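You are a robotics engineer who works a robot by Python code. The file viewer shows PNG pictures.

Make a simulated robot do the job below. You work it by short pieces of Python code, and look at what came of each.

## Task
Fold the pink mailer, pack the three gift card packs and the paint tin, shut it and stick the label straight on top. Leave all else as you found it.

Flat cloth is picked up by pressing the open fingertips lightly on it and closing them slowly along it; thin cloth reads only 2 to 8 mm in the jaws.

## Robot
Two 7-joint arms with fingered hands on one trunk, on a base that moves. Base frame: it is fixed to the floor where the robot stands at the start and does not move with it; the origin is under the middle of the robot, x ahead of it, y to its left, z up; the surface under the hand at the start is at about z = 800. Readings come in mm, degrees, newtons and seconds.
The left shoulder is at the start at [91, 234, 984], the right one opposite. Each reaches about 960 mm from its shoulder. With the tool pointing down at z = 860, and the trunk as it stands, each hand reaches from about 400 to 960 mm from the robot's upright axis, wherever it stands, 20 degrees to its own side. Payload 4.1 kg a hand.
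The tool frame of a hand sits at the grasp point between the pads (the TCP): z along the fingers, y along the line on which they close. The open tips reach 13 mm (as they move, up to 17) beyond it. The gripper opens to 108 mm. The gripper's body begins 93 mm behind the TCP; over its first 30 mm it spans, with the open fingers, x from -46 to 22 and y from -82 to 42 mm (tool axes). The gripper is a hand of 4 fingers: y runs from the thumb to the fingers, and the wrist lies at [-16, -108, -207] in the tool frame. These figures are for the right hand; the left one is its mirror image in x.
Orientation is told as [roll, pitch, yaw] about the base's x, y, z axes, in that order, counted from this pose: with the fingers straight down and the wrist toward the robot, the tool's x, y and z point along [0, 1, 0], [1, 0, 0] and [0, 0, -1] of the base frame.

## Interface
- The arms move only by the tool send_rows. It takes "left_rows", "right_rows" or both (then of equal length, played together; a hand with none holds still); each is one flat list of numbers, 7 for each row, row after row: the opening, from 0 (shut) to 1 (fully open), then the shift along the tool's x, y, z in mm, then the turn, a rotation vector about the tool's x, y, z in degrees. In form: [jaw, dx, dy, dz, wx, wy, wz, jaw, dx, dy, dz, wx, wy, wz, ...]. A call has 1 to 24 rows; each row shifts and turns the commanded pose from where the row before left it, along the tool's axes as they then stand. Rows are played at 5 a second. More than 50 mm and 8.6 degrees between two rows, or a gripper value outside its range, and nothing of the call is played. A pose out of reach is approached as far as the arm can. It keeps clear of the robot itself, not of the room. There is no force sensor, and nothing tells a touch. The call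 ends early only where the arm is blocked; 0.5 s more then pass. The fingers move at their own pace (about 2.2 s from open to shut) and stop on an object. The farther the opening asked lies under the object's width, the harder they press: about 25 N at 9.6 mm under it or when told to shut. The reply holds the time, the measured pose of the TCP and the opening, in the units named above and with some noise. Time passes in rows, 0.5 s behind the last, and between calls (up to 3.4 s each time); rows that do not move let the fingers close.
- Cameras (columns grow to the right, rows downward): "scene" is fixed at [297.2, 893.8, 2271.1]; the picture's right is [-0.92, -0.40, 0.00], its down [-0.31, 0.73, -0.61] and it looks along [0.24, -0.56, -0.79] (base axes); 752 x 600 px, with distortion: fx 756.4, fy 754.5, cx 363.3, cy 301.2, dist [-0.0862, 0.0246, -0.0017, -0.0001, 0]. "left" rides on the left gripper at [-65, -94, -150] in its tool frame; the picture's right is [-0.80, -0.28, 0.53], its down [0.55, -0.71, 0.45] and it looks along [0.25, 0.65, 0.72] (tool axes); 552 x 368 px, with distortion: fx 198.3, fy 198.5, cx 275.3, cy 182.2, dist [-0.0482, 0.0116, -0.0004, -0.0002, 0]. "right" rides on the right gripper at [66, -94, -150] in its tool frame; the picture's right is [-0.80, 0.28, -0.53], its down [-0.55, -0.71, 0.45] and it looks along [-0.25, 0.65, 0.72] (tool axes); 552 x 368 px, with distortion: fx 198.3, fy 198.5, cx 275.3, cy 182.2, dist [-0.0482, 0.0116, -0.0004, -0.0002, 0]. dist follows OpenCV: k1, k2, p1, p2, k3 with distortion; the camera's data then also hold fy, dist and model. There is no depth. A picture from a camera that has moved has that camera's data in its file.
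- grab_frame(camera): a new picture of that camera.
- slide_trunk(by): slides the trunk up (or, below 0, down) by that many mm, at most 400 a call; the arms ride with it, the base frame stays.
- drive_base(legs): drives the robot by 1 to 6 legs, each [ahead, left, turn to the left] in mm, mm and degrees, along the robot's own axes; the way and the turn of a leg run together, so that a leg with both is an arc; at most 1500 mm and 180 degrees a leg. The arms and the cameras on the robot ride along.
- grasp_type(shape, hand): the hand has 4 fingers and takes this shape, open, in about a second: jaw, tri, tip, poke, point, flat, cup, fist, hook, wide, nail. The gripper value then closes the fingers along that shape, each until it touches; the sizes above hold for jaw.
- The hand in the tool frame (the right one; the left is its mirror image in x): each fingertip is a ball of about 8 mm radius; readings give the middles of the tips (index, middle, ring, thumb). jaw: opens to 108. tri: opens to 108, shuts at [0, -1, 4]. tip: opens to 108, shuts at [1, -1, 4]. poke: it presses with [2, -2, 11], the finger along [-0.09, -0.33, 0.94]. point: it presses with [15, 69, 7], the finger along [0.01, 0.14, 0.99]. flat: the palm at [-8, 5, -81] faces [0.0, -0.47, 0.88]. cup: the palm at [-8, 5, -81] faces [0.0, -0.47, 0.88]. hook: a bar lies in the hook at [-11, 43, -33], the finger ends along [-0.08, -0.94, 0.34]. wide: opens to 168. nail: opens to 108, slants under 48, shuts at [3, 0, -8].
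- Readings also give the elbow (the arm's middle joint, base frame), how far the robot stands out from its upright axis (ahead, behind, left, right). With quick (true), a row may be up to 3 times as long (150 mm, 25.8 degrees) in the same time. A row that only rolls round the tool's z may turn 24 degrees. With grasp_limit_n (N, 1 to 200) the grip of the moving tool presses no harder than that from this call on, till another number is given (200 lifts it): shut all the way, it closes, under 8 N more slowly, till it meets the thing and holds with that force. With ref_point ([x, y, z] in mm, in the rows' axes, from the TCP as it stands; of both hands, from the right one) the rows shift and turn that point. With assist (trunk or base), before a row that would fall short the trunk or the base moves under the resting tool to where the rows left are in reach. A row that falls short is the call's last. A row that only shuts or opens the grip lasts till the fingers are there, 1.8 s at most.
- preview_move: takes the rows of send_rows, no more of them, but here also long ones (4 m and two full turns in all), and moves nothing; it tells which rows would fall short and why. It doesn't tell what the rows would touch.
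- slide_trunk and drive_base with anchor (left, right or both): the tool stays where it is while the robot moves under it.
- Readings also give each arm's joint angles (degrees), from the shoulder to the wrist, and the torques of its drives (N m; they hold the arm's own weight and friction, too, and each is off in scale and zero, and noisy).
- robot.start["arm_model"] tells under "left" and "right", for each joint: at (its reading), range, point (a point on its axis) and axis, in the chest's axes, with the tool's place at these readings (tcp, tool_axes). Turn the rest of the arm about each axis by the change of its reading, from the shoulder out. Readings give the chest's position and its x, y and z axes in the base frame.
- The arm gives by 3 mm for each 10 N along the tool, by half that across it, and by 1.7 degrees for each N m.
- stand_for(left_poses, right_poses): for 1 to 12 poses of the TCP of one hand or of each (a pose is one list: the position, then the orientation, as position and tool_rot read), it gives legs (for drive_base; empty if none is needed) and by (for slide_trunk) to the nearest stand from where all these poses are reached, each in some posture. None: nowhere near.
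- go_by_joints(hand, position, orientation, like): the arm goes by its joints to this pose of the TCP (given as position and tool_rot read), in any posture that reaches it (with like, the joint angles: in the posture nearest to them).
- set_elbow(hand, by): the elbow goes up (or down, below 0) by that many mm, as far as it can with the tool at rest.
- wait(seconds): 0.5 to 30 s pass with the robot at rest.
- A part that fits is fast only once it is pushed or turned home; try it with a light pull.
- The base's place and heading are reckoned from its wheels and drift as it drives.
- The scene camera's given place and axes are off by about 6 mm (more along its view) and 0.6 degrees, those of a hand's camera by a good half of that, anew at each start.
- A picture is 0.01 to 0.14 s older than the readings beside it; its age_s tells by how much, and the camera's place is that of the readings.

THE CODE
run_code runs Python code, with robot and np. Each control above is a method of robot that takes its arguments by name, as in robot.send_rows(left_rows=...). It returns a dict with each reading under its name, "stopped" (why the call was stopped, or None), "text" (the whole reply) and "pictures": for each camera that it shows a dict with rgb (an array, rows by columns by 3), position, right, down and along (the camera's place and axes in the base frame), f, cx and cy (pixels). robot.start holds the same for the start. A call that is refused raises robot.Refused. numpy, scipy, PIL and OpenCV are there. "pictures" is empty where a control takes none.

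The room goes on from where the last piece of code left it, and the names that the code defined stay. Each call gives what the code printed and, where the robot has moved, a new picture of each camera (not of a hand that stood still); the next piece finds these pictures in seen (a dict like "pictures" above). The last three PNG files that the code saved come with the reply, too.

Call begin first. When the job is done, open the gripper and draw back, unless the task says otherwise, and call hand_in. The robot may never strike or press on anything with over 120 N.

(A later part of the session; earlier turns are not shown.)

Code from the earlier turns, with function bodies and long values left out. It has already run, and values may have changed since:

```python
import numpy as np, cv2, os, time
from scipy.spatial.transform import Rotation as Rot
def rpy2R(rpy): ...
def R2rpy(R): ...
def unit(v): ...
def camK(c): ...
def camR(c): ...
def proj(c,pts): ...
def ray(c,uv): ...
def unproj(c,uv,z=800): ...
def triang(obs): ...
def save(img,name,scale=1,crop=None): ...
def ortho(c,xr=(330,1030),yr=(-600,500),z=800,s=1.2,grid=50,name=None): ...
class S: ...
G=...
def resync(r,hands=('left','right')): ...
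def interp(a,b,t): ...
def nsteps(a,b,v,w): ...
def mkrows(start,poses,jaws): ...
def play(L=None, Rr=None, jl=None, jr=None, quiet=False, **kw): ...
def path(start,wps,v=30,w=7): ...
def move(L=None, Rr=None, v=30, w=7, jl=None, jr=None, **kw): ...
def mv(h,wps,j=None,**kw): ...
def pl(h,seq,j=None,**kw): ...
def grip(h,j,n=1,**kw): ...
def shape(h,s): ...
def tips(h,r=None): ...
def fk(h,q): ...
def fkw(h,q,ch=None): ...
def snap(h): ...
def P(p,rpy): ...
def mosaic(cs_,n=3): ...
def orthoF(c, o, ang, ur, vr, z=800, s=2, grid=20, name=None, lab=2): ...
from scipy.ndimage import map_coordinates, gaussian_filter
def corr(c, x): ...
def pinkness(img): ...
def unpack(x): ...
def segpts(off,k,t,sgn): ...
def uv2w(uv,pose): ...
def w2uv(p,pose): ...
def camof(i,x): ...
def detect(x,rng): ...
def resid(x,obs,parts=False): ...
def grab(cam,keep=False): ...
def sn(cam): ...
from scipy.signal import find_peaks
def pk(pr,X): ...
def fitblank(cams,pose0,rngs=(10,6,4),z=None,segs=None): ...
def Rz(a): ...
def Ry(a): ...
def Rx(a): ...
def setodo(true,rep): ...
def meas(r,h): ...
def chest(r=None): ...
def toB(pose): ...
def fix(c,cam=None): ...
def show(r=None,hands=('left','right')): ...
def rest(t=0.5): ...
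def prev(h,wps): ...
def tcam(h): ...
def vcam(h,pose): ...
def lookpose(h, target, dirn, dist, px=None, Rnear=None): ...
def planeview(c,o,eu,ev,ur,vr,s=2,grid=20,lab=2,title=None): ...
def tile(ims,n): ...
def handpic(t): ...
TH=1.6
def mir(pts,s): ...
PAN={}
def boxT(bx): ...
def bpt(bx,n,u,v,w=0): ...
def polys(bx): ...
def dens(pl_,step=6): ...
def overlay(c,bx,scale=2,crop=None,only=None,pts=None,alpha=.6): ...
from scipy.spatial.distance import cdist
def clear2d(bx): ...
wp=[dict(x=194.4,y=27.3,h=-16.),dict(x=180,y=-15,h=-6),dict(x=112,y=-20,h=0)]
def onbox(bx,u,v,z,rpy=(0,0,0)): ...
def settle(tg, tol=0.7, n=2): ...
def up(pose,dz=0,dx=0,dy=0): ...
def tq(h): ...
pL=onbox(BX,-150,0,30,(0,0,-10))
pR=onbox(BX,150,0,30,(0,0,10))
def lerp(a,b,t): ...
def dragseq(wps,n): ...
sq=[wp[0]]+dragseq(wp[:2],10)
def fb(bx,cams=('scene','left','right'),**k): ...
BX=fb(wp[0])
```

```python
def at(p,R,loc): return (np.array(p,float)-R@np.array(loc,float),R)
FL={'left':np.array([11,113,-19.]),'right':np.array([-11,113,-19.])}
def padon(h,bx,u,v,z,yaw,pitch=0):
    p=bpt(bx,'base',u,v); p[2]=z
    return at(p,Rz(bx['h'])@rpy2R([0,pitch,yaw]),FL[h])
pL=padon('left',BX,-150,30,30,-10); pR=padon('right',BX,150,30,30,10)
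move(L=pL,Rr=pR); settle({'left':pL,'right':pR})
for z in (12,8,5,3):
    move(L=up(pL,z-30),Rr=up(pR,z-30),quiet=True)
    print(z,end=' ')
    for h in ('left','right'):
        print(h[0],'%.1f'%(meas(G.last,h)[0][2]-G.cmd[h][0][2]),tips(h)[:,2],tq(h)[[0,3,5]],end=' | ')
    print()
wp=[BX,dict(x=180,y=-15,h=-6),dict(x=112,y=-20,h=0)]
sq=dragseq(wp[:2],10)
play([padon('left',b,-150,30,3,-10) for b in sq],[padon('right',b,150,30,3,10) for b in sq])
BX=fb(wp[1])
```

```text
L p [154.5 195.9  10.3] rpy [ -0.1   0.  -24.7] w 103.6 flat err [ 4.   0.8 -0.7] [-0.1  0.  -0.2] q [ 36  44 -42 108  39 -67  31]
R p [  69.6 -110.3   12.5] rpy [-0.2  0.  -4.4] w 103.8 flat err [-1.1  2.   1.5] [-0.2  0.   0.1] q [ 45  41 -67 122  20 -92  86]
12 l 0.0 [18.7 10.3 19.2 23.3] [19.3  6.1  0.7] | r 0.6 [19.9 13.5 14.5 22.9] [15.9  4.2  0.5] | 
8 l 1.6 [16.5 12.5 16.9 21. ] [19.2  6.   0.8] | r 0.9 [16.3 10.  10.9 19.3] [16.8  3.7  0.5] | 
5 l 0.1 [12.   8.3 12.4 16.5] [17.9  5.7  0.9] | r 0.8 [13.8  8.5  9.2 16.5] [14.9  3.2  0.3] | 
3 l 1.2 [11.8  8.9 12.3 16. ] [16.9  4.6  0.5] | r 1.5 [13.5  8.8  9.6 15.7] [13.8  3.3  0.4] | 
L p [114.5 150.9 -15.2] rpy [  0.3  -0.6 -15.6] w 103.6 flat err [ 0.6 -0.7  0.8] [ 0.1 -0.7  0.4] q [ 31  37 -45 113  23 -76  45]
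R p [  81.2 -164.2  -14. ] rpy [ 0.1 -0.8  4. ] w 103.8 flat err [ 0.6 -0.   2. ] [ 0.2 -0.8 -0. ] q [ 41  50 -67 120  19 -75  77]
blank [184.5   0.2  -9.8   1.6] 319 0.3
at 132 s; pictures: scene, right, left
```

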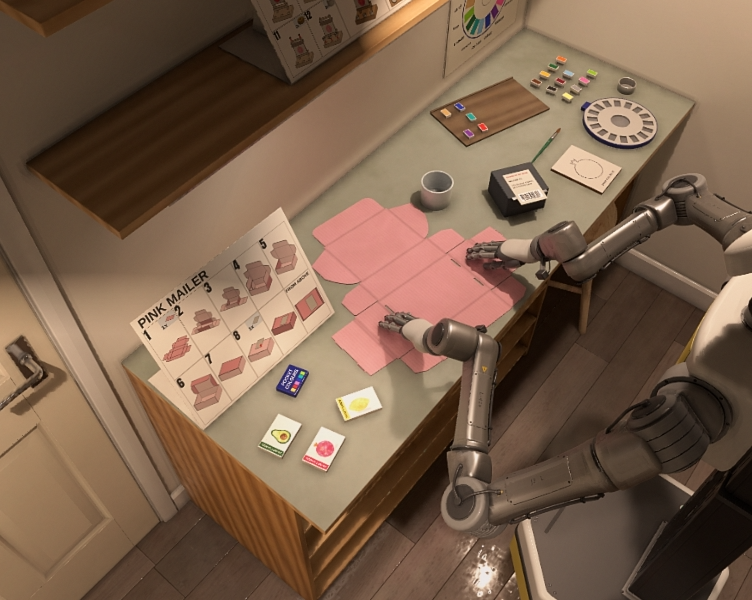

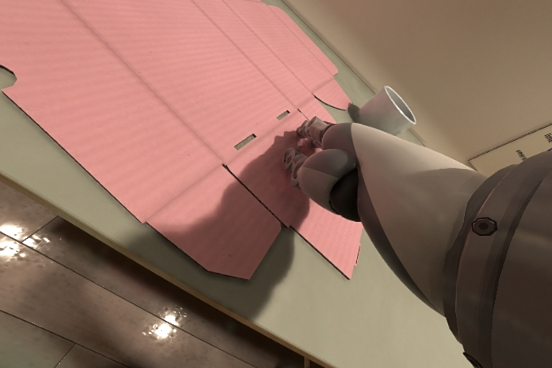

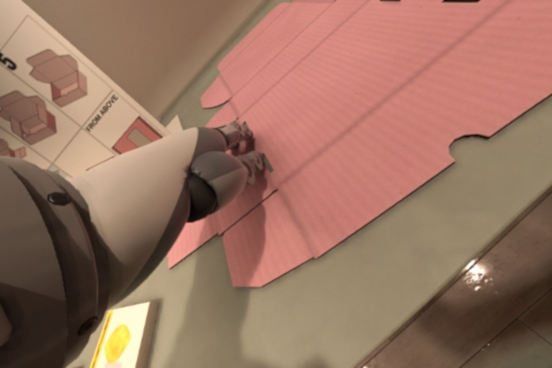

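```python
print(G.last['left_fingertips'],G.last['right_fingertips']); print(clear2d(BX))
def rigid(pose,b0,b1,dz=0):
    dR=Rz(b1['h']-b0['h']); return (dR@(pose[0]-[b0['x'],b0['y'],0])+[b1['x'],b1['y'],dz],dR@pose[1])
def drag(b0,b1,n,hands=('left','right'),dz=0):
    sq=dragseq([b0,b1],n); s={h:[rigid(G.cmd[h],b0,b,dz) for b in sq] for h in hands}
    return play(s.get('left'),s.get('right'))
tg=dict(x=160,y=-12,h=-4)
drag(BX,tg,12,dz=-3)
print(G.last['left_fingertips'],G.last['right_fingertips'])
BX=fb(tg); print(clear2d(BX))
```

```text
[[-12.4, 104.2, -25.6], [11.7, 113.6, -21.6], [34.4, 105.9, -25.8], [-14.2, 54.1, -30.3]] [[11.6, 102.5, -26.7], [-11.5, 115.3, -20.5], [-35.1, 105.9, -25.7], [14.0, 52.8, -29.5]]
{'lemon': 26, 'sheet': 29, 'mug': 16, 'printer': 52}
L p [ 73.  129.9 -17.4] rpy [  0.1  -0.8 -10. ] w 103.6 flat err [-1.5 -1.7  1.6] [-0.  -0.8  0.2] q [ 28  34 -48 118  15 -82  53]
R p [  74.8 -185.6  -15.8] rpy [ 0.2 -1.3 10.2] w 103.8 flat err [1.7 0.4 3.2] [ 0.4 -1.2  0.4] q [ 39  55 -66 122  20 -67  72]
[[-12.4, 104.2, -25.6], [10.9, 115.5, -24.5], [34.4, 105.9, -25.8], [-14.2, 54.1, -30.3]] [[11.6, 102.5, -26.7], [-12.2, 115.5, -21.6], [-35.2, 104.4, -26.0], [14.0, 52.8, -29.5]]
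blank [176.3  -5.2  -8.2   1.6] 297 0.32
{'lemon': 24, 'sheet': 32, 'mug': 16, 'printer': 47}
at 135 s; pictures: scene, right, left
```

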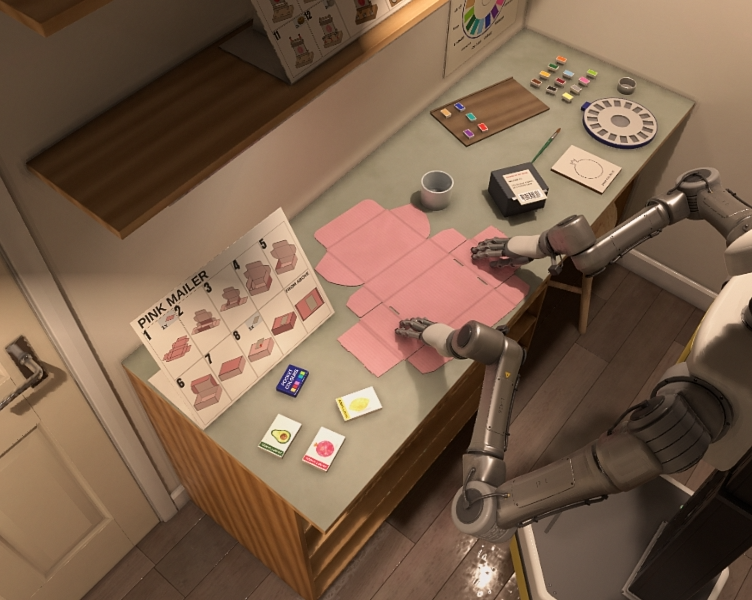

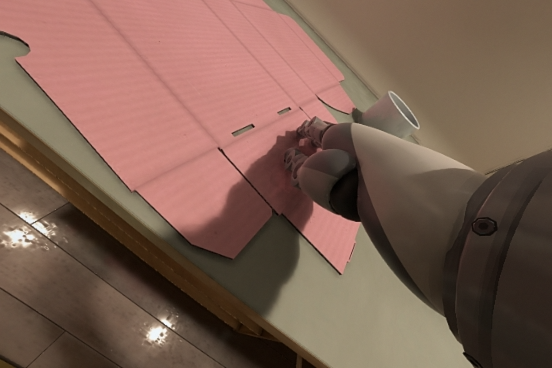

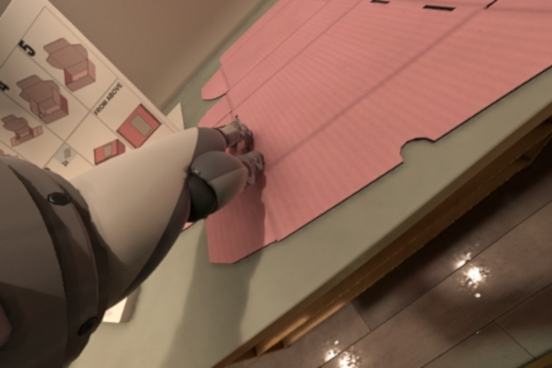

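```python
def seat(bx,z,u=150,v=40):
    move(L=up(G.cmd['left'],25),Rr=up(G.cmd['right'],25),quiet=True)
    pL=padon('left',bx,-u,v,22,-10); pR=padon('right',bx,u,v,22,10)
    move(L=pL,Rr=pR,quiet=True); settle({'left':pL,'right':pR})
    # lowest tip to height z
    d={h:z-tips(h)[:,2].min() for h in ('left','right')}
    move(L=up(G.cmd['left'],d['left']),Rr=up(G.cmd['right'],d['right']),v=8,quiet=True)
    for h in d: print(h,tips(h)[:,2],end=' ')
    print()
seat(BX,6.0)
tg=dict(x=150,y=-12,h=-4)
drag(BX,tg,12)
for h in ('left','right'): print(tips(h)[:,2])
BX=fb(tg); print(clear2d(BX))
```

```text
left [13.1  9.8 13.6 17.3] right [13.1  9.5 12.6 15.8] 
L p [ 90.6 153.  -14.8] rpy [  0.1  -0.6 -14. ] w 103.6 flat err [1.9 0.2 0.4] [-0.1 -0.4  0.2] q [ 28  38 -45 117  20 -78  47]
R p [  66.8 -164.6  -14.6] rpy [-0.4 -0.4  6.2] w 103.8 flat err [-0.1  1.8  0. ] [-0.1 -0.7  0.1] q [ 41  52 -68 123  19 -75  77]
[11.9  7.  12.4 16. ]
[12.7  8.3 12.4 15.2]
blank [165.   -8.5  -7.6   1.6] 289 0.33
{'lemon': 28, 'sheet': 39, 'mug': 14, 'printer': 43}
at 144 s; pictures: scene, right, left
```

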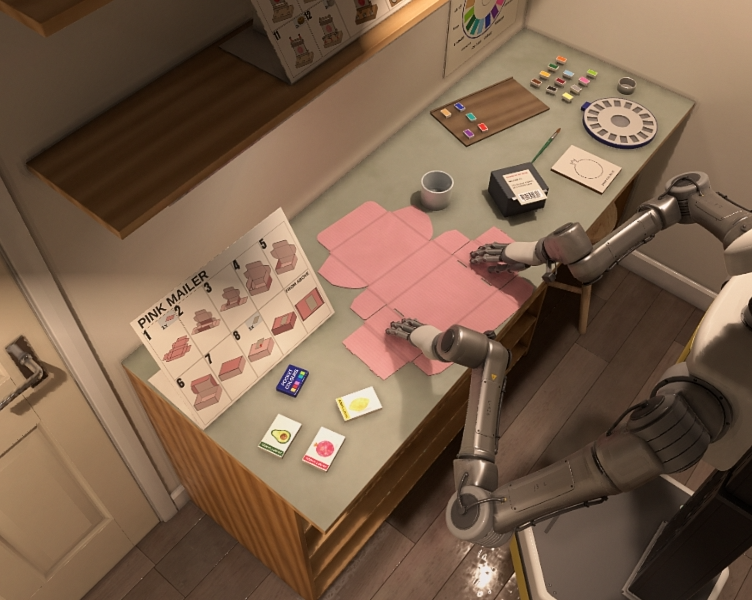

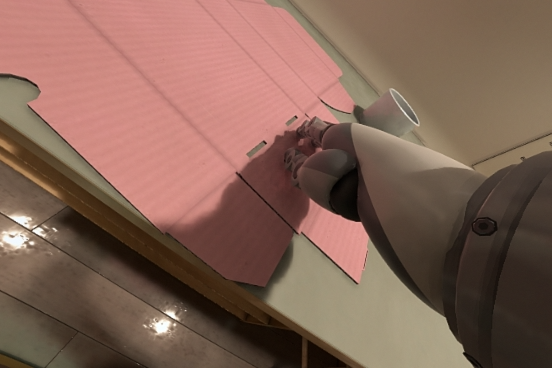

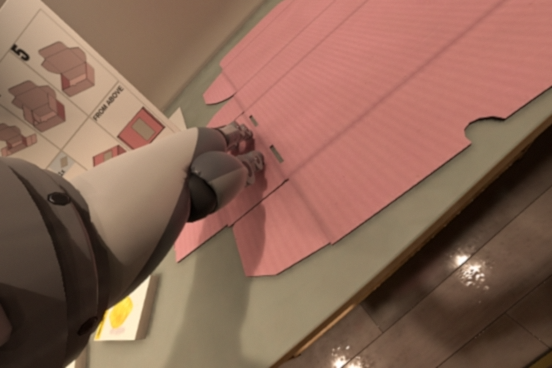

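```python
ca=grab('right'); cb=grab('left')
move(L=up(G.cmd['left'],25),Rr=up(G.cmd['right'],25),quiet=True); rest(1)
cc_=grab('right'); cd=grab('left')
BX=fb(BX)
save(np.vstack([np.hstack([overlay(ca,None,3,(0,40,380,320))]),np.hstack([overlay(cc_,None,3,(0,40,380,320))])]),'a.png')
```

```text
blank [164.8  -8.2  -7.6   1.6] 304 0.36
at 146 s; pictures: scene, right, left, a.png
```

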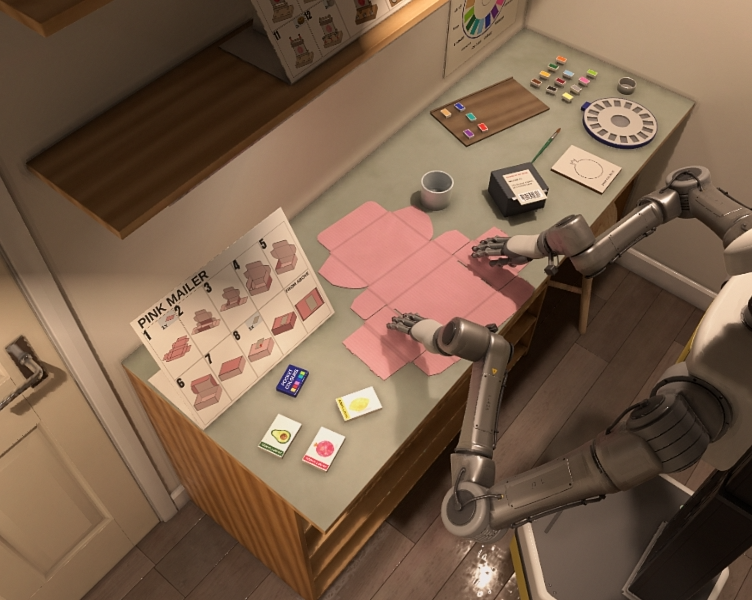

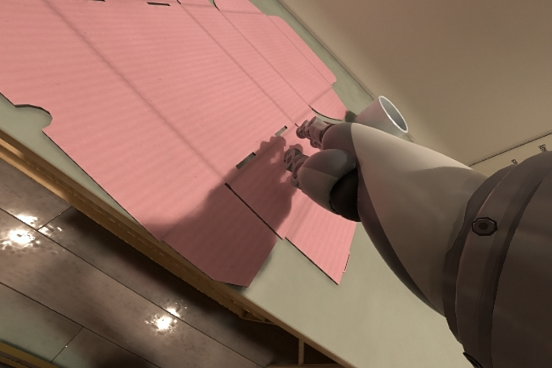

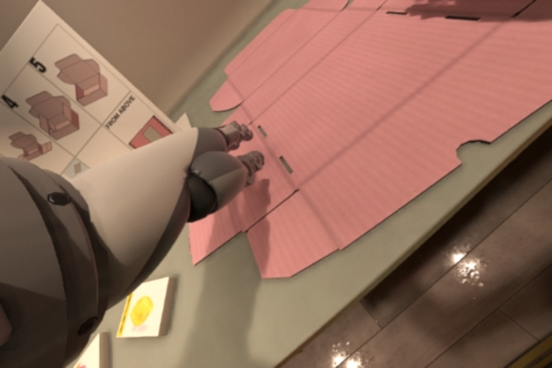

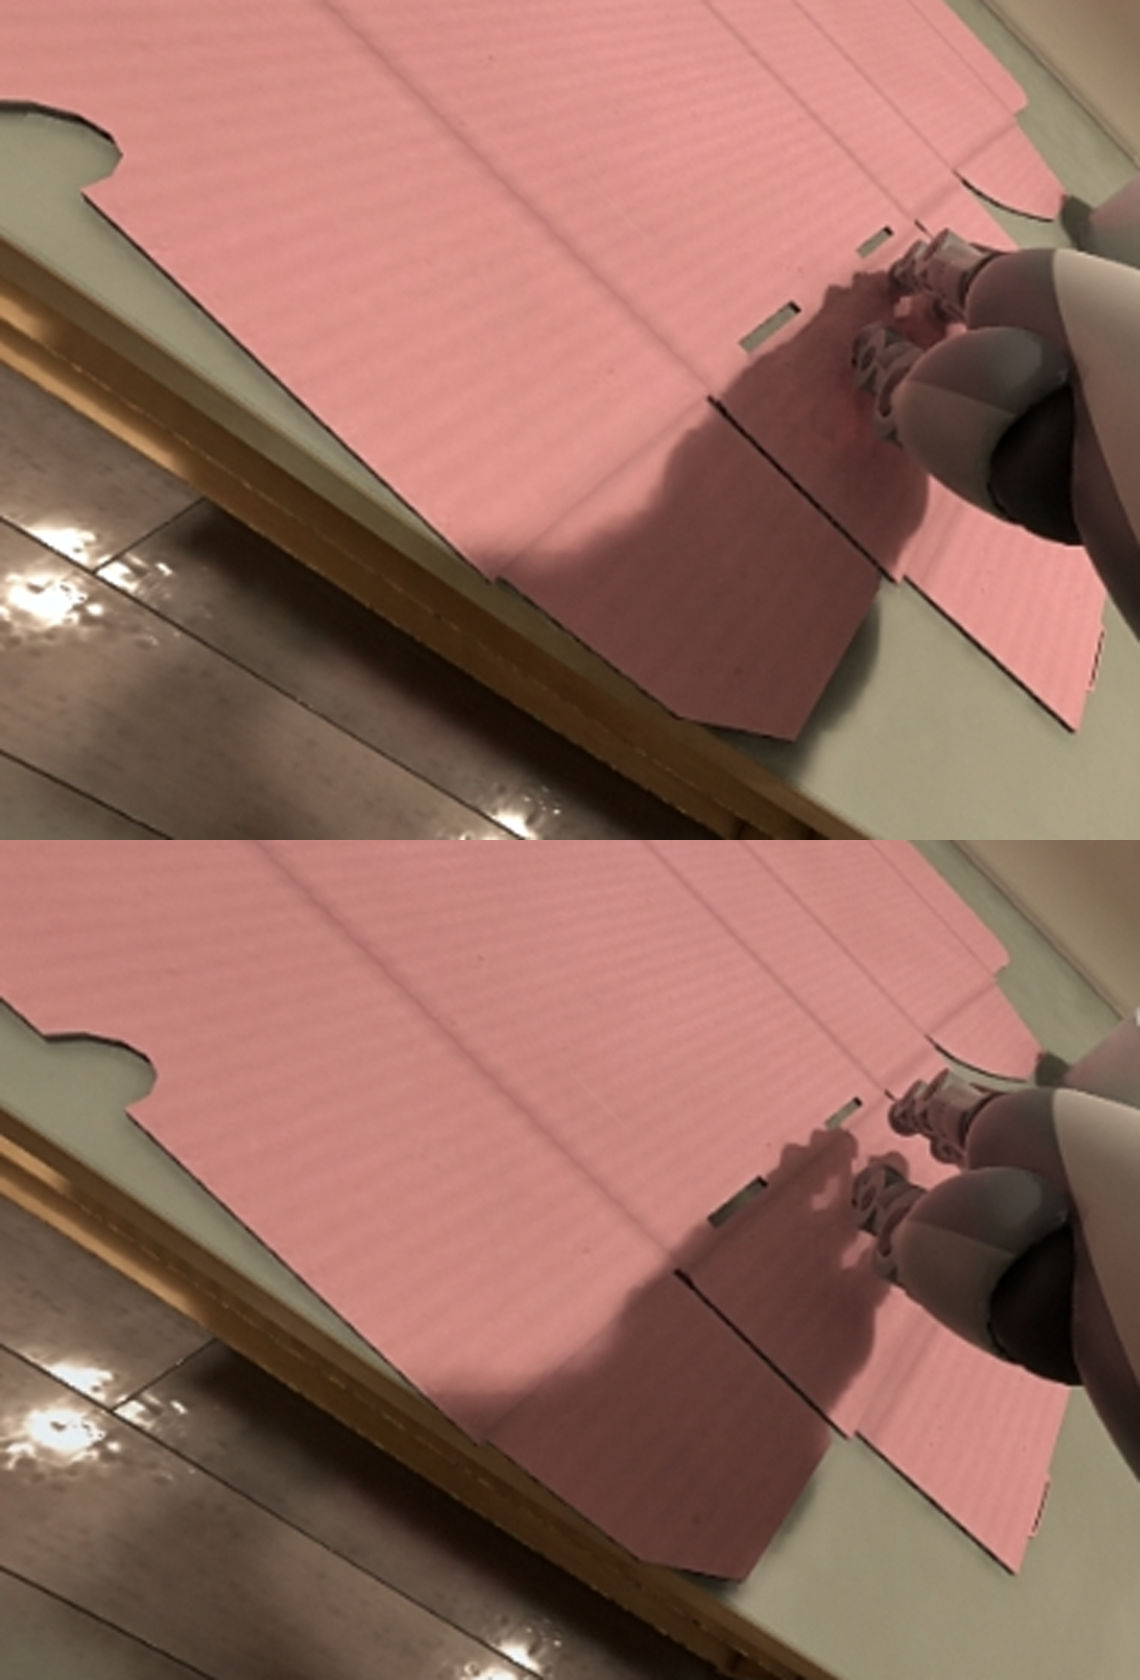

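```python
def seat2(bx,spec):
    # spec: {hand:(u,v,z)}
    ps={h:padon(h,bx,s[0],s[1],22,-10 if h=='left' else 10) for h,s in spec.items()}
    if any(tips(h)[:,2].min()<15 for h in spec): move(*[up(G.cmd[h],20) if h in spec else None for h in ('left','right')],quiet=True)
    move(ps.get('left'),ps.get('right'),quiet=True); settle(ps)
    move(*[up(G.cmd[h],spec[h][2]-tips(h)[:,2].min()) if h in spec else None for h in ('left','right')],v=8,quiet=True)
seat2(BX,{'left':(-235,55,5),'right':(150,40,4)})
mv('left',up(G.cmd['left'],0,-70,-8),v=6)
BX=fb(dict(BX,x=BX['x']-15,h=BX['h']+4),rngs=(14,10,6,4)); print(clear2d(BX))
```

```text
L p [ 71.9 232.5 -16.9] rpy [  0.2  -1.5 -17.5] w 103.6 flat err [ 2.  -0.6 -0.1] [ 0.  -1.3  0.3] q [ 21  48 -39 121  27 -69  40]
blank [151.8 -11.4  -3.5   1.6] 242 0.31
{'lemon': 33, 'sheet': 45, 'mug': 27, 'printer': 43}
at 152 s; pictures: scene, right, left
```

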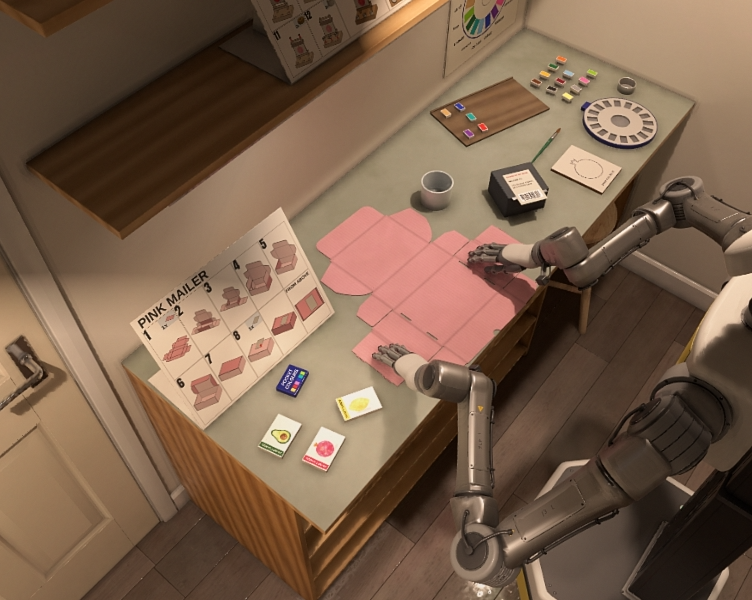

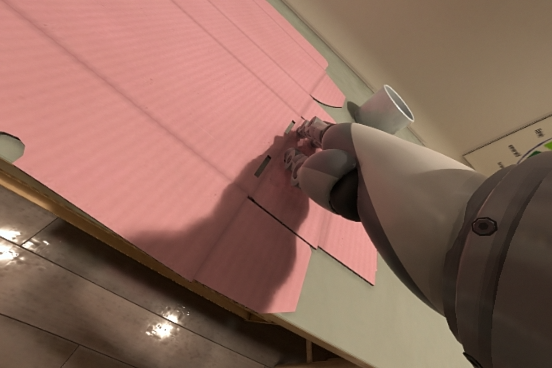

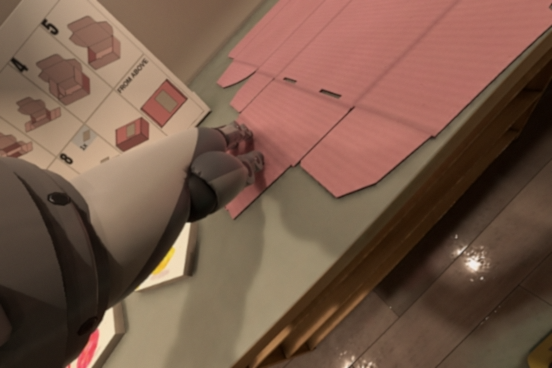

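```python
seat2(BX,{'left':(-235,60,5),'right':(160,60,5)})
play(path(G.cmd['left'],[up(G.cmd['left'],0,-100,-10)],v=100/16),path(G.cmd['right'],[up(G.cmd['right'],0,-62,-10)],v=63/16))
BX=fb(dict(BX,x=BX['x']-33,h=BX['h']+2.5,y=BX['y']-4),rngs=(14,10,6,4)); print(clear2d(BX))
```

```text
L p [ 12.6 225.8 -14.1] rpy [  0.1  -0.5 -13.5] w 103.6 flat err [-1.   0.1  1.3] [-0.1 -0.4 -0. ] q [ 15  47 -39 130  20 -76  46]
R p [  28.  -184.3  -14.2] rpy [-0.2 -0.6  6.5] w 103.8 flat err [1.3 1.2 1.9] [ 0.1 -0.7 -0.1] q [ 37  56 -68 129  16 -75  78]
blank [107.7 -19.8  -0.1   1.6] 227 0.16
{'lemon': 43, 'sheet': 41, 'mug': 32, 'printer': 44}
at 160 s; pictures: scene, right, left
```

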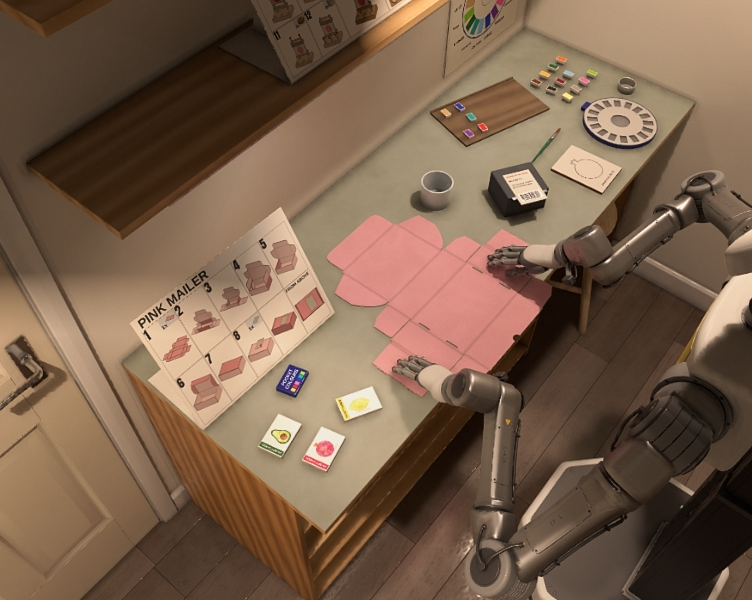

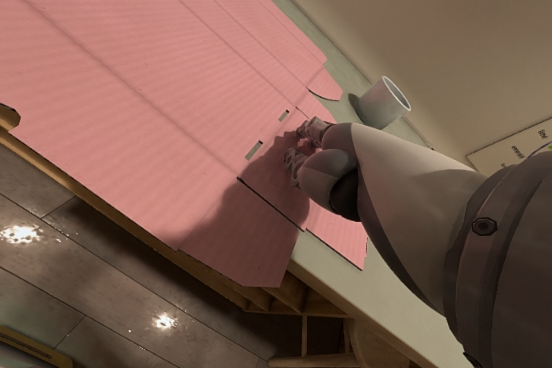

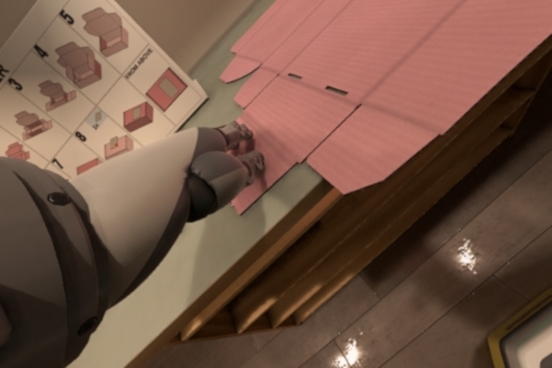

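```python
lib5=r'''
# left-hand model in the tool frame (right = mirrored in x); chains of (x,y,z,r)
def _ch(pts,step=7):
    pts=np.array(pts,float); out=[]
    for a,b in zip(pts,pts[1:]):
        n=max(1,int(np.ceil(np.linalg.norm((b-a)[:3])/step))); out+=[a+(b-a)*i/n for i in range(n)]
    return np.array(out+[pts[-1]])
MCP=[(-9,30,-92),(10,35,-89),(28,30,-95)]; TB=(-3,-32,-105)
CURL=[None,[(10,26,-37),(10,-2,-37),(9,-4,-52)],[(28,22,-44),(28,-5,-44),(27,-8,-60)]]
CURL2=[None,[(10,22,-37),(10,-4,-44),(10.6,-8.6,-62)],[(28,20,-44),(28,-7,-50),(27,-11.5,-68)]]
SH={'jaw':{1:[[(-9,48,-43),(-9,57,-15),(-9,61,3.5)],[(10,66,-49),(10,68,-16),(10,61.5,4.5)],[(27,54,-49),(27,61,-19),(27,61.4,0)],[(2,-49,-58),(5,-58,-24),(7,-60.5,2.3)]],
           .35:[[(-9,43,-41),(-9,36,-13),(-8.6,26.4,3.6)],[(10,54,-41),(10,42,-12),(10.4,27.9,3.7)],[(27,46,-45),(27,38,-16),(27.4,26.4,-.4)],[(-1,-47,-58),(0,-40,-22),(1.5,-26.2,2.6)]],
           0:[[(-9,20,-42),(-9,12,-14),(-9,8,4)],[(10,33,-38),(10,20,-11),(10,8,4)],[(27,28,-44),(27,18,-15),(28,8,0)],[(-2,-32,-56),(-2,-17,-22),(-1,-9,3)]]},
    'tip':{1:[[(-4,45,-43),(-2,53,-16),(0.4,61,2.4)],CURL[1],CURL[2],[(2,-49,-58),(5,-58,-24),(7,-61.5,2.3)]],
           .35:[[(-4,38,-42),(-2,32,-14),(0,27,3.5)],CURL[1],CURL[2],[(-1,-45,-58),(0,-37,-22),(1.5,-26.5,2.6)]],
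           0:[[(-5,15,-42),(-3,9,-14),(-2,7,4)],CURL[1],CURL[2],[(-2,-32,-56),(-2,-19,-21),(-1,-9,3.8)]]},
    'nail':{1:[[(-4,45,-43),(-2,53,-16),(0.4,61,3.4)],CURL[1],CURL[2],[(2,-49,-58),(5,-58,-24),(7,-61.5,2.3)]],
           .35:[[(-5,53,-45),(-3,43,-18),(-1.4,27,-8.2)],CURL[1],CURL[2],[(-1,-45,-58),(0,-53,-22),(1,-27.2,-9.5)]],
           0:[[(-5,38,-40),(-4,22,-17),(-4,5,-7.5)],CURL2[1],CURL2[2],[(-2,-32,-56),(-2,-31,-18),(-3,-7,-9)]]},
    'wide':{1:[[(-9,66,-65),(-9,81,-40),(-9,91,-19)],[(10,75,-70),(10,87,-40),(10,90.5,-19)],[(27,72,-72),(27,85,-44),(27,92,-23)],[(3,-53,-60),(7,-73,-30),(10,-90,-16.6)]],
           .35:[[(-9,48,-43),(-9,44,-14),(-8,36.6,5)],[(10,57,-43),(10,50,-13),(10,37.7,4.6)],[(27,50,-46),(27,46,-17),(27,36.6,-1)],[(0,-50,-58),(2,-48,-22),(3.5,-37,2.6)]],
           0:[[(-9,20,-42),(-9,12,-14),(-9,8,4)],[(10,33,-38),(10,20,-11),(10,8,4)],[(27,28,-44),(27,18,-15),(28,8,0)],[(-2,-32,-56),(-2,-17,-22),(-1,-9,3)]]},
    'point':{1:[[(-12,56,-48),(-14,65,-20),(-15.3,67.8,0)],CURL2[1],CURL2[2],[(-8,-18,-58),(-10,12,-33),(-11,36,-29.5)]]},
    'poke':{1:[[(-5,15,-42),(-3,6,-15),(-2.5,.7,3.3)],CURL[1],CURL[2],[(-4,-52,-60),(-5,-25,-32),(-5.5,-3.4,-44)]]},
    'flat':{1:[[(-11,70,-60),(-12,91,-41),(-12.6,104,-25.6)],[(11,78,-57),(12,100,-36),(12,115,-21)],[(31,70,-62),(33,92,-41),(35,105,-25.3)],[(-9,4,-70),(-12,33,-47),(-14,53,-31)]]}}
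_body=np.vstack([_ch([(x,-60,-137,18),(x,-20,-121,18),(x,22,-96,15)],10) for x in (-7,12,31)]+[_ch([(16,-72,-150,38),(16,-108,-207,45)],14),np.array([[-65,-96,-153,22],[-45,-97,-160,16],[-25,-95,-162,14]])])
def hspheres(h,shp,j=1.):
    d=SH[shp]; ks=sorted(d)
    if len(ks)==1: J=np.array(d[ks[0]],float)
    else:
        A=np.array([d[k] for k in ks],float); J=np.array([np.interp(j,ks,A.reshape(len(ks),-1)[:,i]) for i in range(36)]).reshape(4,3,3)
    parts=[];lab=[]
    for i in range(4):
        c=_ch([(*MCP[i],10.5),(*J[i,0],9),(*J[i,1],8),(*J[i,2],8)]) if i<3 else _ch([(*TB,17),(*J[i,0],14),(*J[i,1],9.5),(*J[i,2],8.5)])
        parts.append(c); lab+=['imrt'[i]+('T' if np.linalg.norm(q[:3]-J[i,2])<9 else '') for q in c]
    parts.append(_body); lab+=['body']*len(_body)
    S_=np.vstack(parts)
    if h=='right': S_=S_*[-1,1,1,1]
    return S_,np.array(lab)
def tiploc(h,shp,j=1.,f='i'):
    S_,lab=hspheres(h,shp,j); return S_[lab==f+'T'][-1,:3]
def wsph(h,pose,shp,j=1.):
    S_,lab=hspheres(h,shp,j); return np.c_[pose[0]+S_[:,:3]@pose[1].T,S_[:,3]],lab
def pdist2(q,poly):
    a=np.array(poly,float); b=np.roll(a,-1,0); d=b-a
    t=np.clip(((q[:,None]-a)*d).sum(2)/(d*d).sum(1),0,1)
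    e=np.linalg.norm(q[:,None]-(a+t[...,None]*d),axis=2).min(1)
    y=q[:,1:2];x_=q[:,0:1]
    cr=((a[:,1]>y)!=(b[:,1]>y))&(x_<(d[:,0]*(y-a[:,1])/np.where(d[:,1]==0,1e-9,d[:,1])+a[:,0]))
    return np.where(cr.sum(1)%2==1,0,e)
def sd_box(P_,c,hs,yaw=0):
    q=np.abs((P_-c)@Rz(yaw))-hs; return np.linalg.norm(np.maximum(q,0),axis=1)+np.minimum(q.max(1),0)
def envd(P_):
    d={'table':sd_box(P_,np.array([310,-200,-400.]),np.array([310,900,400.]))}
    r=np.hypot(P_[:,0]-378,P_[:,1]+268)-43; z=P_[:,2]-95; d['mug']=np.hypot(np.maximum(r,0),np.maximum(z,0))+np.minimum(np.maximum(r,z),0)
    d['printer']=sd_box(P_,np.array([205,-415,45.]),np.array([68,60,45.]),-33)
    d['sheet']=sd_box(P_,np.array([445,402,140.]),np.array([102,212,140.]))
    return d
def clearance(h,pose,shp,j,bx,skip=(),env=True):
    S_,lab=wsph(h,pose,shp,j); out={}
    if bx is not None:
        for n,T_ in boxT(bx).items():
            q=(S_[:,:3]-T_[:3,3])@T_[:3,:3]
            out[n]=np.hypot(pdist2(q[:,:2],PAN[n][3]),q[:,2])-TH/2-S_[:,3]
    if env:
        for n,d in envd(S_[:,:3]).items(): out[n]=d-S_[:,3]
    res={}
    for n,d in out.items():
        d=d.copy()
        for sk in skip:
            if sk==n: d[:]=999
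            elif isinstance(sk,tuple) and sk[0]==n: d[np.isin(lab,sk[1:])]=999
        i=d.argmin(); res[n]=(round(float(d[i]),1),str(lab[i]))
    return res
def hh(a,b):
    A,la=wsph(*a);B,lb=wsph(*b); D=cdist(A[:,:3],B[:,:3])-A[:,3:4]-B[:,3]; i,j=np.unravel_index(D.argmin(),D.shape); return round(float(D[i,j]),1),str(la[i]),str(lb[j])
def chk(h,poses,shp,j,bxs,skip=(),lim=12,other=None):
    worst={}
    for i,po in enumerate(poses):
        b=bxs[i] if isinstance(bxs,list) else bxs; jj=j if np.isscalar(j) else j[i]
        r=clearance(h,po,shp,jj,b,skip)
        if other is not None:
            o=other[i] if isinstance(other,list) else other; v=hh((h,po,shp,jj),o); r['hand']=(v[0],v[1]+'-'+v[2])
        for n,v in r.items():
            if n not in worst or v[0]<worst[n][0]: worst[n]=(*v,i)
    return {n:v for n,v in sorted(worst.items(),key=lambda t:t[1][0]) if v[0]<(lim if n!='hand' else 60)}
def cur(h): return (h,G.cmd[h],G.last[h+'_shape'],G.jaw[h])
def sketch(bx,hands,views=((0,0),(90,0),(0,90)),ctr=None,s=1.0,size=520):
    # orthographic sketches; view=(azimuth the eye looks along, tilt down)
    ctr=np.array(ctr if ctr is not None else [bx['x'],bx['y'],90.]); ims=[]
    for az,el in views:
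        M=Rz(az)@Ry(el); f,l,u=M.T
        im=np.full((size,size,3),245,np.uint8); pr=lambda P_:np.c_[size/2-(P_-ctr)@l*s,size/2-(P_-ctr)@u*s]
        tb=np.array([[0,600,0],[0,-700,0],[620,-700,0],[620,600,0.]]); cv2.polylines(im,[pr(tb).astype(np.int32)],True,(120,160,120),1)
        items=[]
        for n,p_ in polys(bx).items(): items.append((((p_-ctr)@f).mean(),'p',p_,n))
        for hd in hands:
            S_,lab=wsph(*hd)
            for q,lb in zip(S_,lab): items.append(((q[:3]-ctr)@f,'s',q,hd[0]))
        for d,k,a,n in sorted(items,key=lambda t:-t[0]):
            if k=='p':
                ov=im.copy(); q=pr(a).astype(np.int32); cv2.fillPoly(ov,[q],(240,150,160)); im=cv2.addWeighted(im,.6,ov,.4,0); cv2.polylines(im,[q],True,(150,30,60),1,cv2.LINE_AA)
            else:
                c=tuple(pr(a[None,:3])[0].astype(int).tolist()); cv2.circle(im,c,int(a[3]*s),(150,170,220) if n=='left' else (150,200,150),-1); cv2.circle(im,c,int(a[3]*s),(70,70,70),1)
        ims.append(im)
    return np.hstack(ims)
'''
open('lib5.py','w').write(lib5); exec(lib5)
# plan: left holds the base from the left, right lifts the front wall with its index
def holdpose(h,bx,u,v,yaw,pitch=0,roll=0,j=.5,z=11):
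    R=Rz(bx['h']+yaw)@rpy2R([roll,pitch,0]); p=bpt(bx,'base',u,v); p[2]=0
    lo=min((R@tiploc(h,'jaw',j,f))[2] for f in 'imrt'); return (p+[0,0,z-lo],R)
HL=holdpose('left',BX,-55,10,-80)
print(prev('left',[up(G.cmd['left'],80),up(HL,60),HL]))
def fingerpose(h,p,yaw,pitch,roll=0,shp='point'):
    return at(p,Rz(yaw)@rpy2R([0,pitch,0])@Rot.from_euler('z',roll,degrees=True).as_matrix(),tiploc(h,shp))
ths=np.arange(0,151,10); seq=[];bxs=[]
for t in ths:
    b=dict(BX,F=t); bxs.append(b)
    seq.append(fingerpose('right',bpt(b,'F',50,-76.7-60,-9),15,np.interp(t,[0,30,90,150],[-80,-70,-40,-20])))
print(chk('right',seq,'point',1,bxs,other=('left',HL,'jaw',.5)))
print(chk('left',[HL]*len(bxs),'jaw',.5,bxs))
print(prev('right',[up(G.cmd['right'],80),up(seq[0],100,-80),up(seq[0],-10,-60)]+seq))
save(np.vstack([sketch(bxs[i],[('left',HL,'jaw',.5),('right',seq[i],'point',1)]) for i in (0,15)]),'a.png')
```

```text
every row is in reach
{'F': (-0.3, 'i', 0), 'hand': (55.7, 'iT-i', 15)}
{'base': (1.4, 'mT', 0), 'table': (3.0, 'mT', 0), 'F': (6.3, 't', 15)}
every row is in reach
at 160 s; pictures: scene, a.png
```

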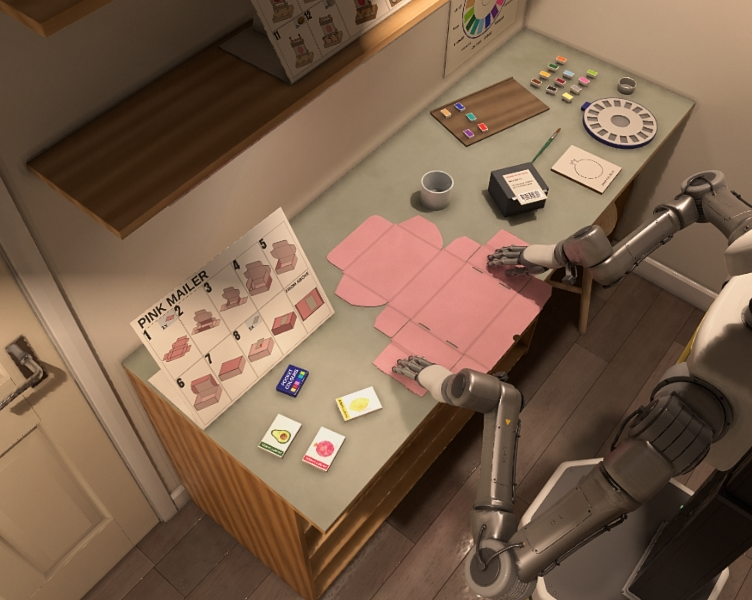

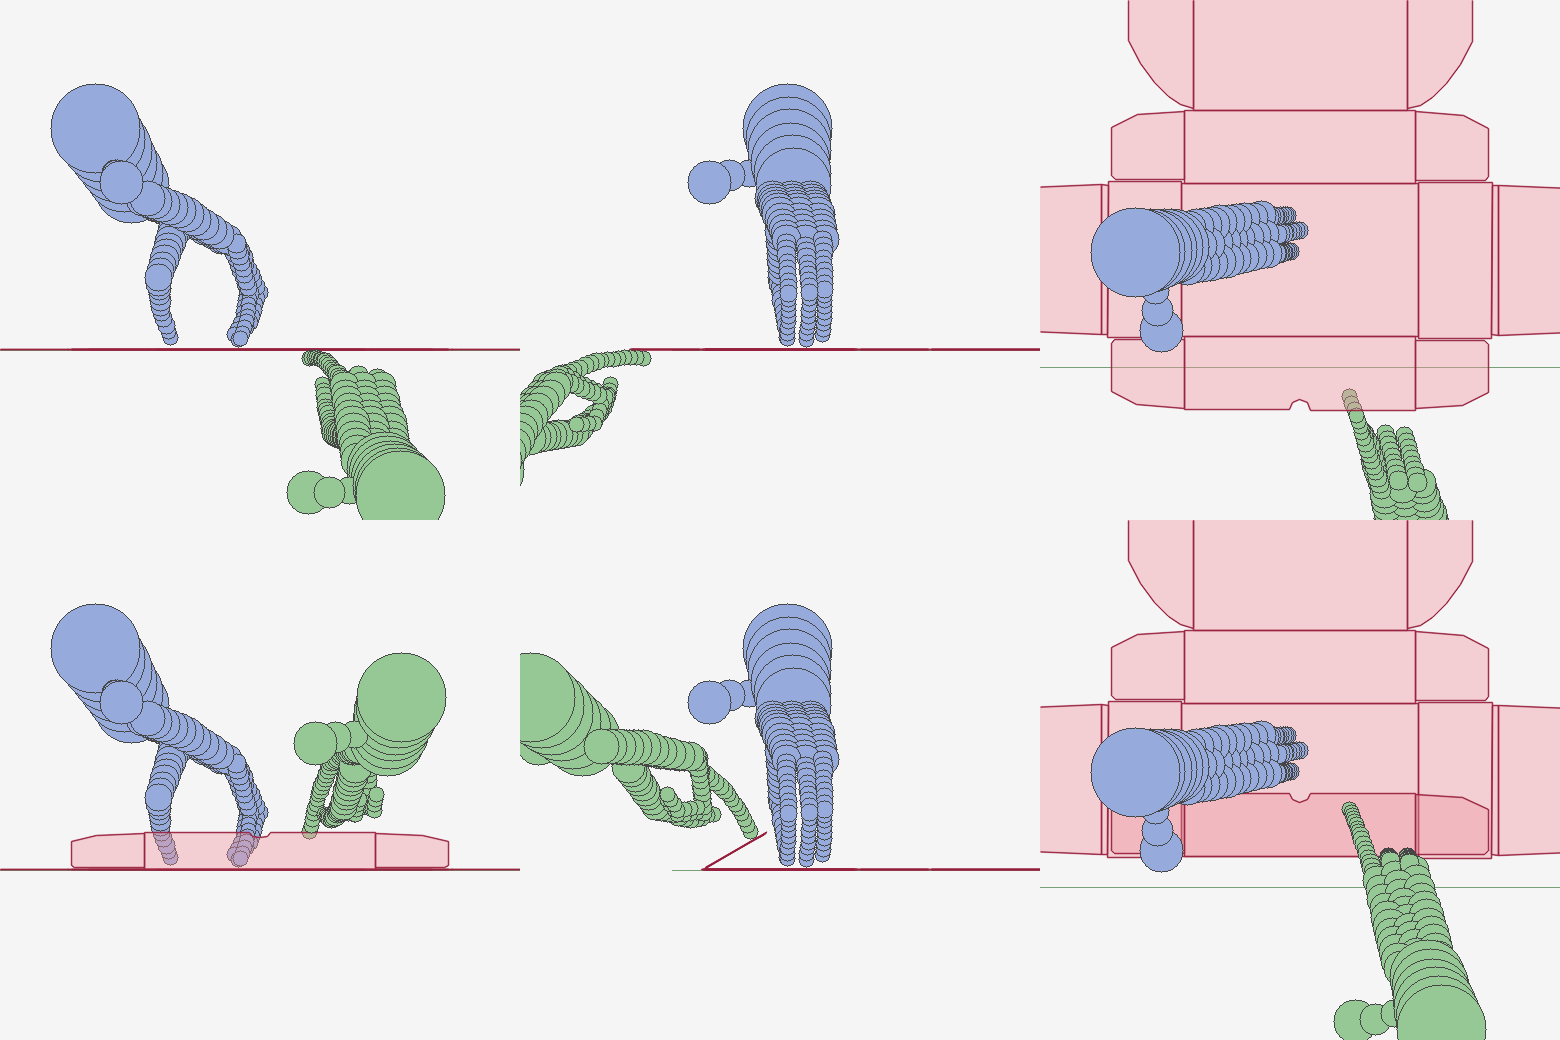

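```python
move(L=up(G.cmd['left'],80),Rr=up(G.cmd['right'],80),quiet=True)
shape('left','jaw'); shape('right','point')
HL=holdpose('left',BX,-55,15,-80)
def fseq(t0,t1,u=50,r=60,step=5):
    seq=[];bxs=[]
    for t in np.linspace(t0,t1,int(abs(t1-t0)/step)+1):
        b=dict(BX,F=t); bxs.append(b)
        seq.append(fingerpose('right',bpt(b,'F',u,-76.7-r,-9.5),15,np.interp(t,[0,30,90,150],[-62,-58,-40,-20])))
    return seq,bxs
seq,bxs=fseq(0,60)
print(chk('right',seq,'point',1,bxs,other=('left',HL,'jaw',.5)))
move(L=[up(HL,60),up(HL,12)],Rr=[up(seq[0],100,-60),up(seq[0],-12,-60)],jl=.5)
settle({'left':up(HL,12),'right':up(seq[0],-12,-60)})
move(L=up(HL,-4),Rr=up(seq[0],-12,0),v=10)
print(tips('left')[:,2],tips('right')[0])
```

```text
{'F': (-3.9, 'i', 0)}
L p [125.3  38.   28.9] rpy [  0.2  -0.1 -79.5] w 54.0 jaw err [2.5 2.9 2. ] [-0.1 -0.2  0.5] q [ 51  35 -49  99  74 -67 -20]
R p [-117.3  -93.9  -81.1] rpy [  0.9 -61.9  14.1] w 104.0 point err [-1.5 -1.3 -0.5] [ 0.4  0.2 -0.2] q [  8  41 -83  98 -97 -74 126]
L p [122.9  32.5  16.5] rpy [  0.1   0.1 -80.1] w 53.8 jaw err [ 0.1 -2.6  5.6] [ 0.1 -0.1 -0.1] q [ 50  34 -49  98  73 -66 -21]
R p [-57.2 -92.1 -80.8] rpy [  0.  -62.2  14.9] w 104.0 point err [-1.3  0.5 -0.2] [ 0.1 -0.2 -0.1] q [ 14  40 -81  95 -92 -70 128]
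[12.2 13.3 16.1 13.5] [-31.2 -70.1 -21.7]
at 169 s; pictures: scene, right, left
```

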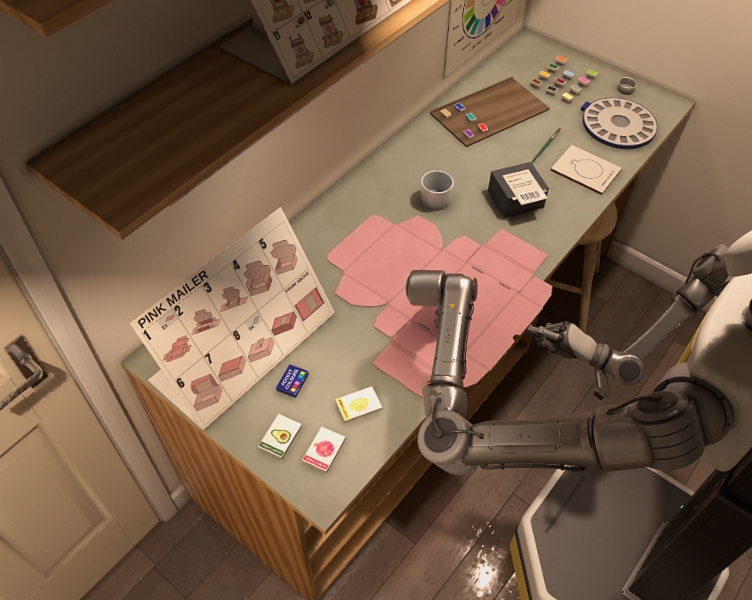

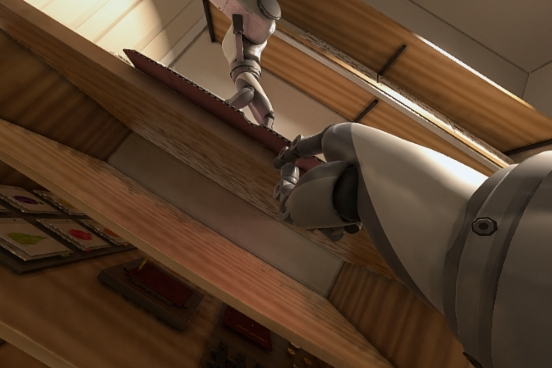

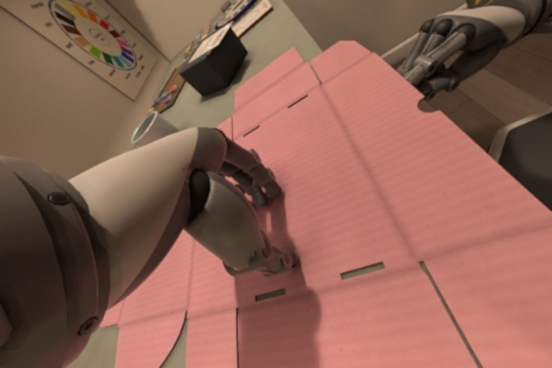

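```python
def gradimg(c):
    if 'gx' not in c:
        f=np.log(gaussian_filter(c['rgb'].astype(float),(.7,.7,0))+12)
        c['gy'],c['gx']=np.gradient(f,axis=(0,1))
    return c['gx'],c['gy']
def edgepts(n,step=4):
    pl_=np.array(PAN[n][3],float); A=[];D=[]
    for a,b in zip(pl_,np.roll(pl_,-1,0)):
        m=max(1,int(np.linalg.norm(b-a)/step))
        for i in range(m): A.append(a+(b-a)*(i+.5)/m); D.append((b-a)/np.linalg.norm(b-a))
    return np.array(A),np.array(D)
EP={n:edgepts(n) for n in PAN}
def escore(cams,bx,names):
    Ts=boxT(bx); s=0
    A=np.vstack([EP[n][0]@Ts[n][:3,:2].T+Ts[n][:3,3] for n in names]); D=np.vstack([EP[n][1]@Ts[n][:3,:2].T for n in names])
    for c in cams:
        gx,gy=gradimg(c); p=proj(c,A); q=proj(c,A+D); t=q-p; t/=np.linalg.norm(t,axis=1,keepdims=True)+1e-9
        ok=(p[:,0]>1)&(p[:,0]<gx.shape[1]-2)&(p[:,1]>1)&(p[:,1]<gx.shape[0]-2)
        p=p[ok];t=t[ok]
        if len(p)==0: continue
        GX=np.stack([map_coordinates(gx[...,k],[p[:,1],p[:,0]],order=1) for k in range(3)],1); GY=np.stack([map_coordinates(gy[...,k],[p[:,1],p[:,0]],order=1) for k in range(3)],1)
        nrm=np.linalg.norm(GX*t[:,1:2]-GY*t[:,0:1],axis=1); tan=np.linalg.norm(GX*t[:,0:1]+GY*t[:,1:2],axis=1)
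        s+=np.tanh(np.maximum(nrm-1.5*tan,0)/.08).sum()
    return s
def desc(n): return [n]+sum([desc(k) for k in PAN if PAN[k][0]==n],[])
def fitang(cams,bx,n,lo=-10,hi=180,names=None,step=1):
    names=names or [n]; A=np.arange(lo,hi+.1,step); s=np.array([escore(cams,dict(bx,**{n:a}),names) for a in A])
    i,_=find_peaks(np.r_[0,s,0]); i=sorted(i-1,key=lambda k:-s[k])[:3]
    print(n,[(float(A[k]),int(s[k])) for k in i],end='  '); return float(A[i[0]])
def cams3(): return [grab(c) for c in ('scene','left','right')]
seq,bxs=fseq(0,60,r=55)
pl('right',path(G.cmd['right'],[up(seq[0],-10)],v=10)+[up(seq[0],-5)]+seq)
print(G.last['right_fingertips'][0])
C=cams3(); fitang(C,BX,'F',names=desc('F'))
mv('right',up(G.cmd['right'],0,-70),v=10); rest(1)
C=cams3(); BX['F']=fitang(C,BX,'F',names=desc('F'))
rest(5); C=cams3(); BX['F']=fitang(C,BX,'F',names=desc('F'))
save(overlay(C[1],BX,2),'a.png')
```

```text
R p [-45.1 -96.4  -7.9] rpy [ -0.2 -48.8  15.3] w 104.0 point err [-1.3 -0.5 -0.4] [-0.2  0.2  0.1] q [ 15  46 -77 118 -69 -63 104]
[14.6, 66.6, -0.3]
F [(59.0, 325), (1.0, 287), (6.0, 275)]  R p [-112.9  -94.8   -6.7] rpy [ -0.3 -49.   15.3] w 0.0 point err [0.9 1.1 0.8] [-0.2 -0.1  0. ] q [  9  46 -81 122 -76 -68 102]
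F [(30.0, 335), (28.0, 331), (32.0, 315)]  F [(30.0, 328), (2.0, 268), (14.0, 223)]
at 182 s; pictures: scene, right, a.png
```

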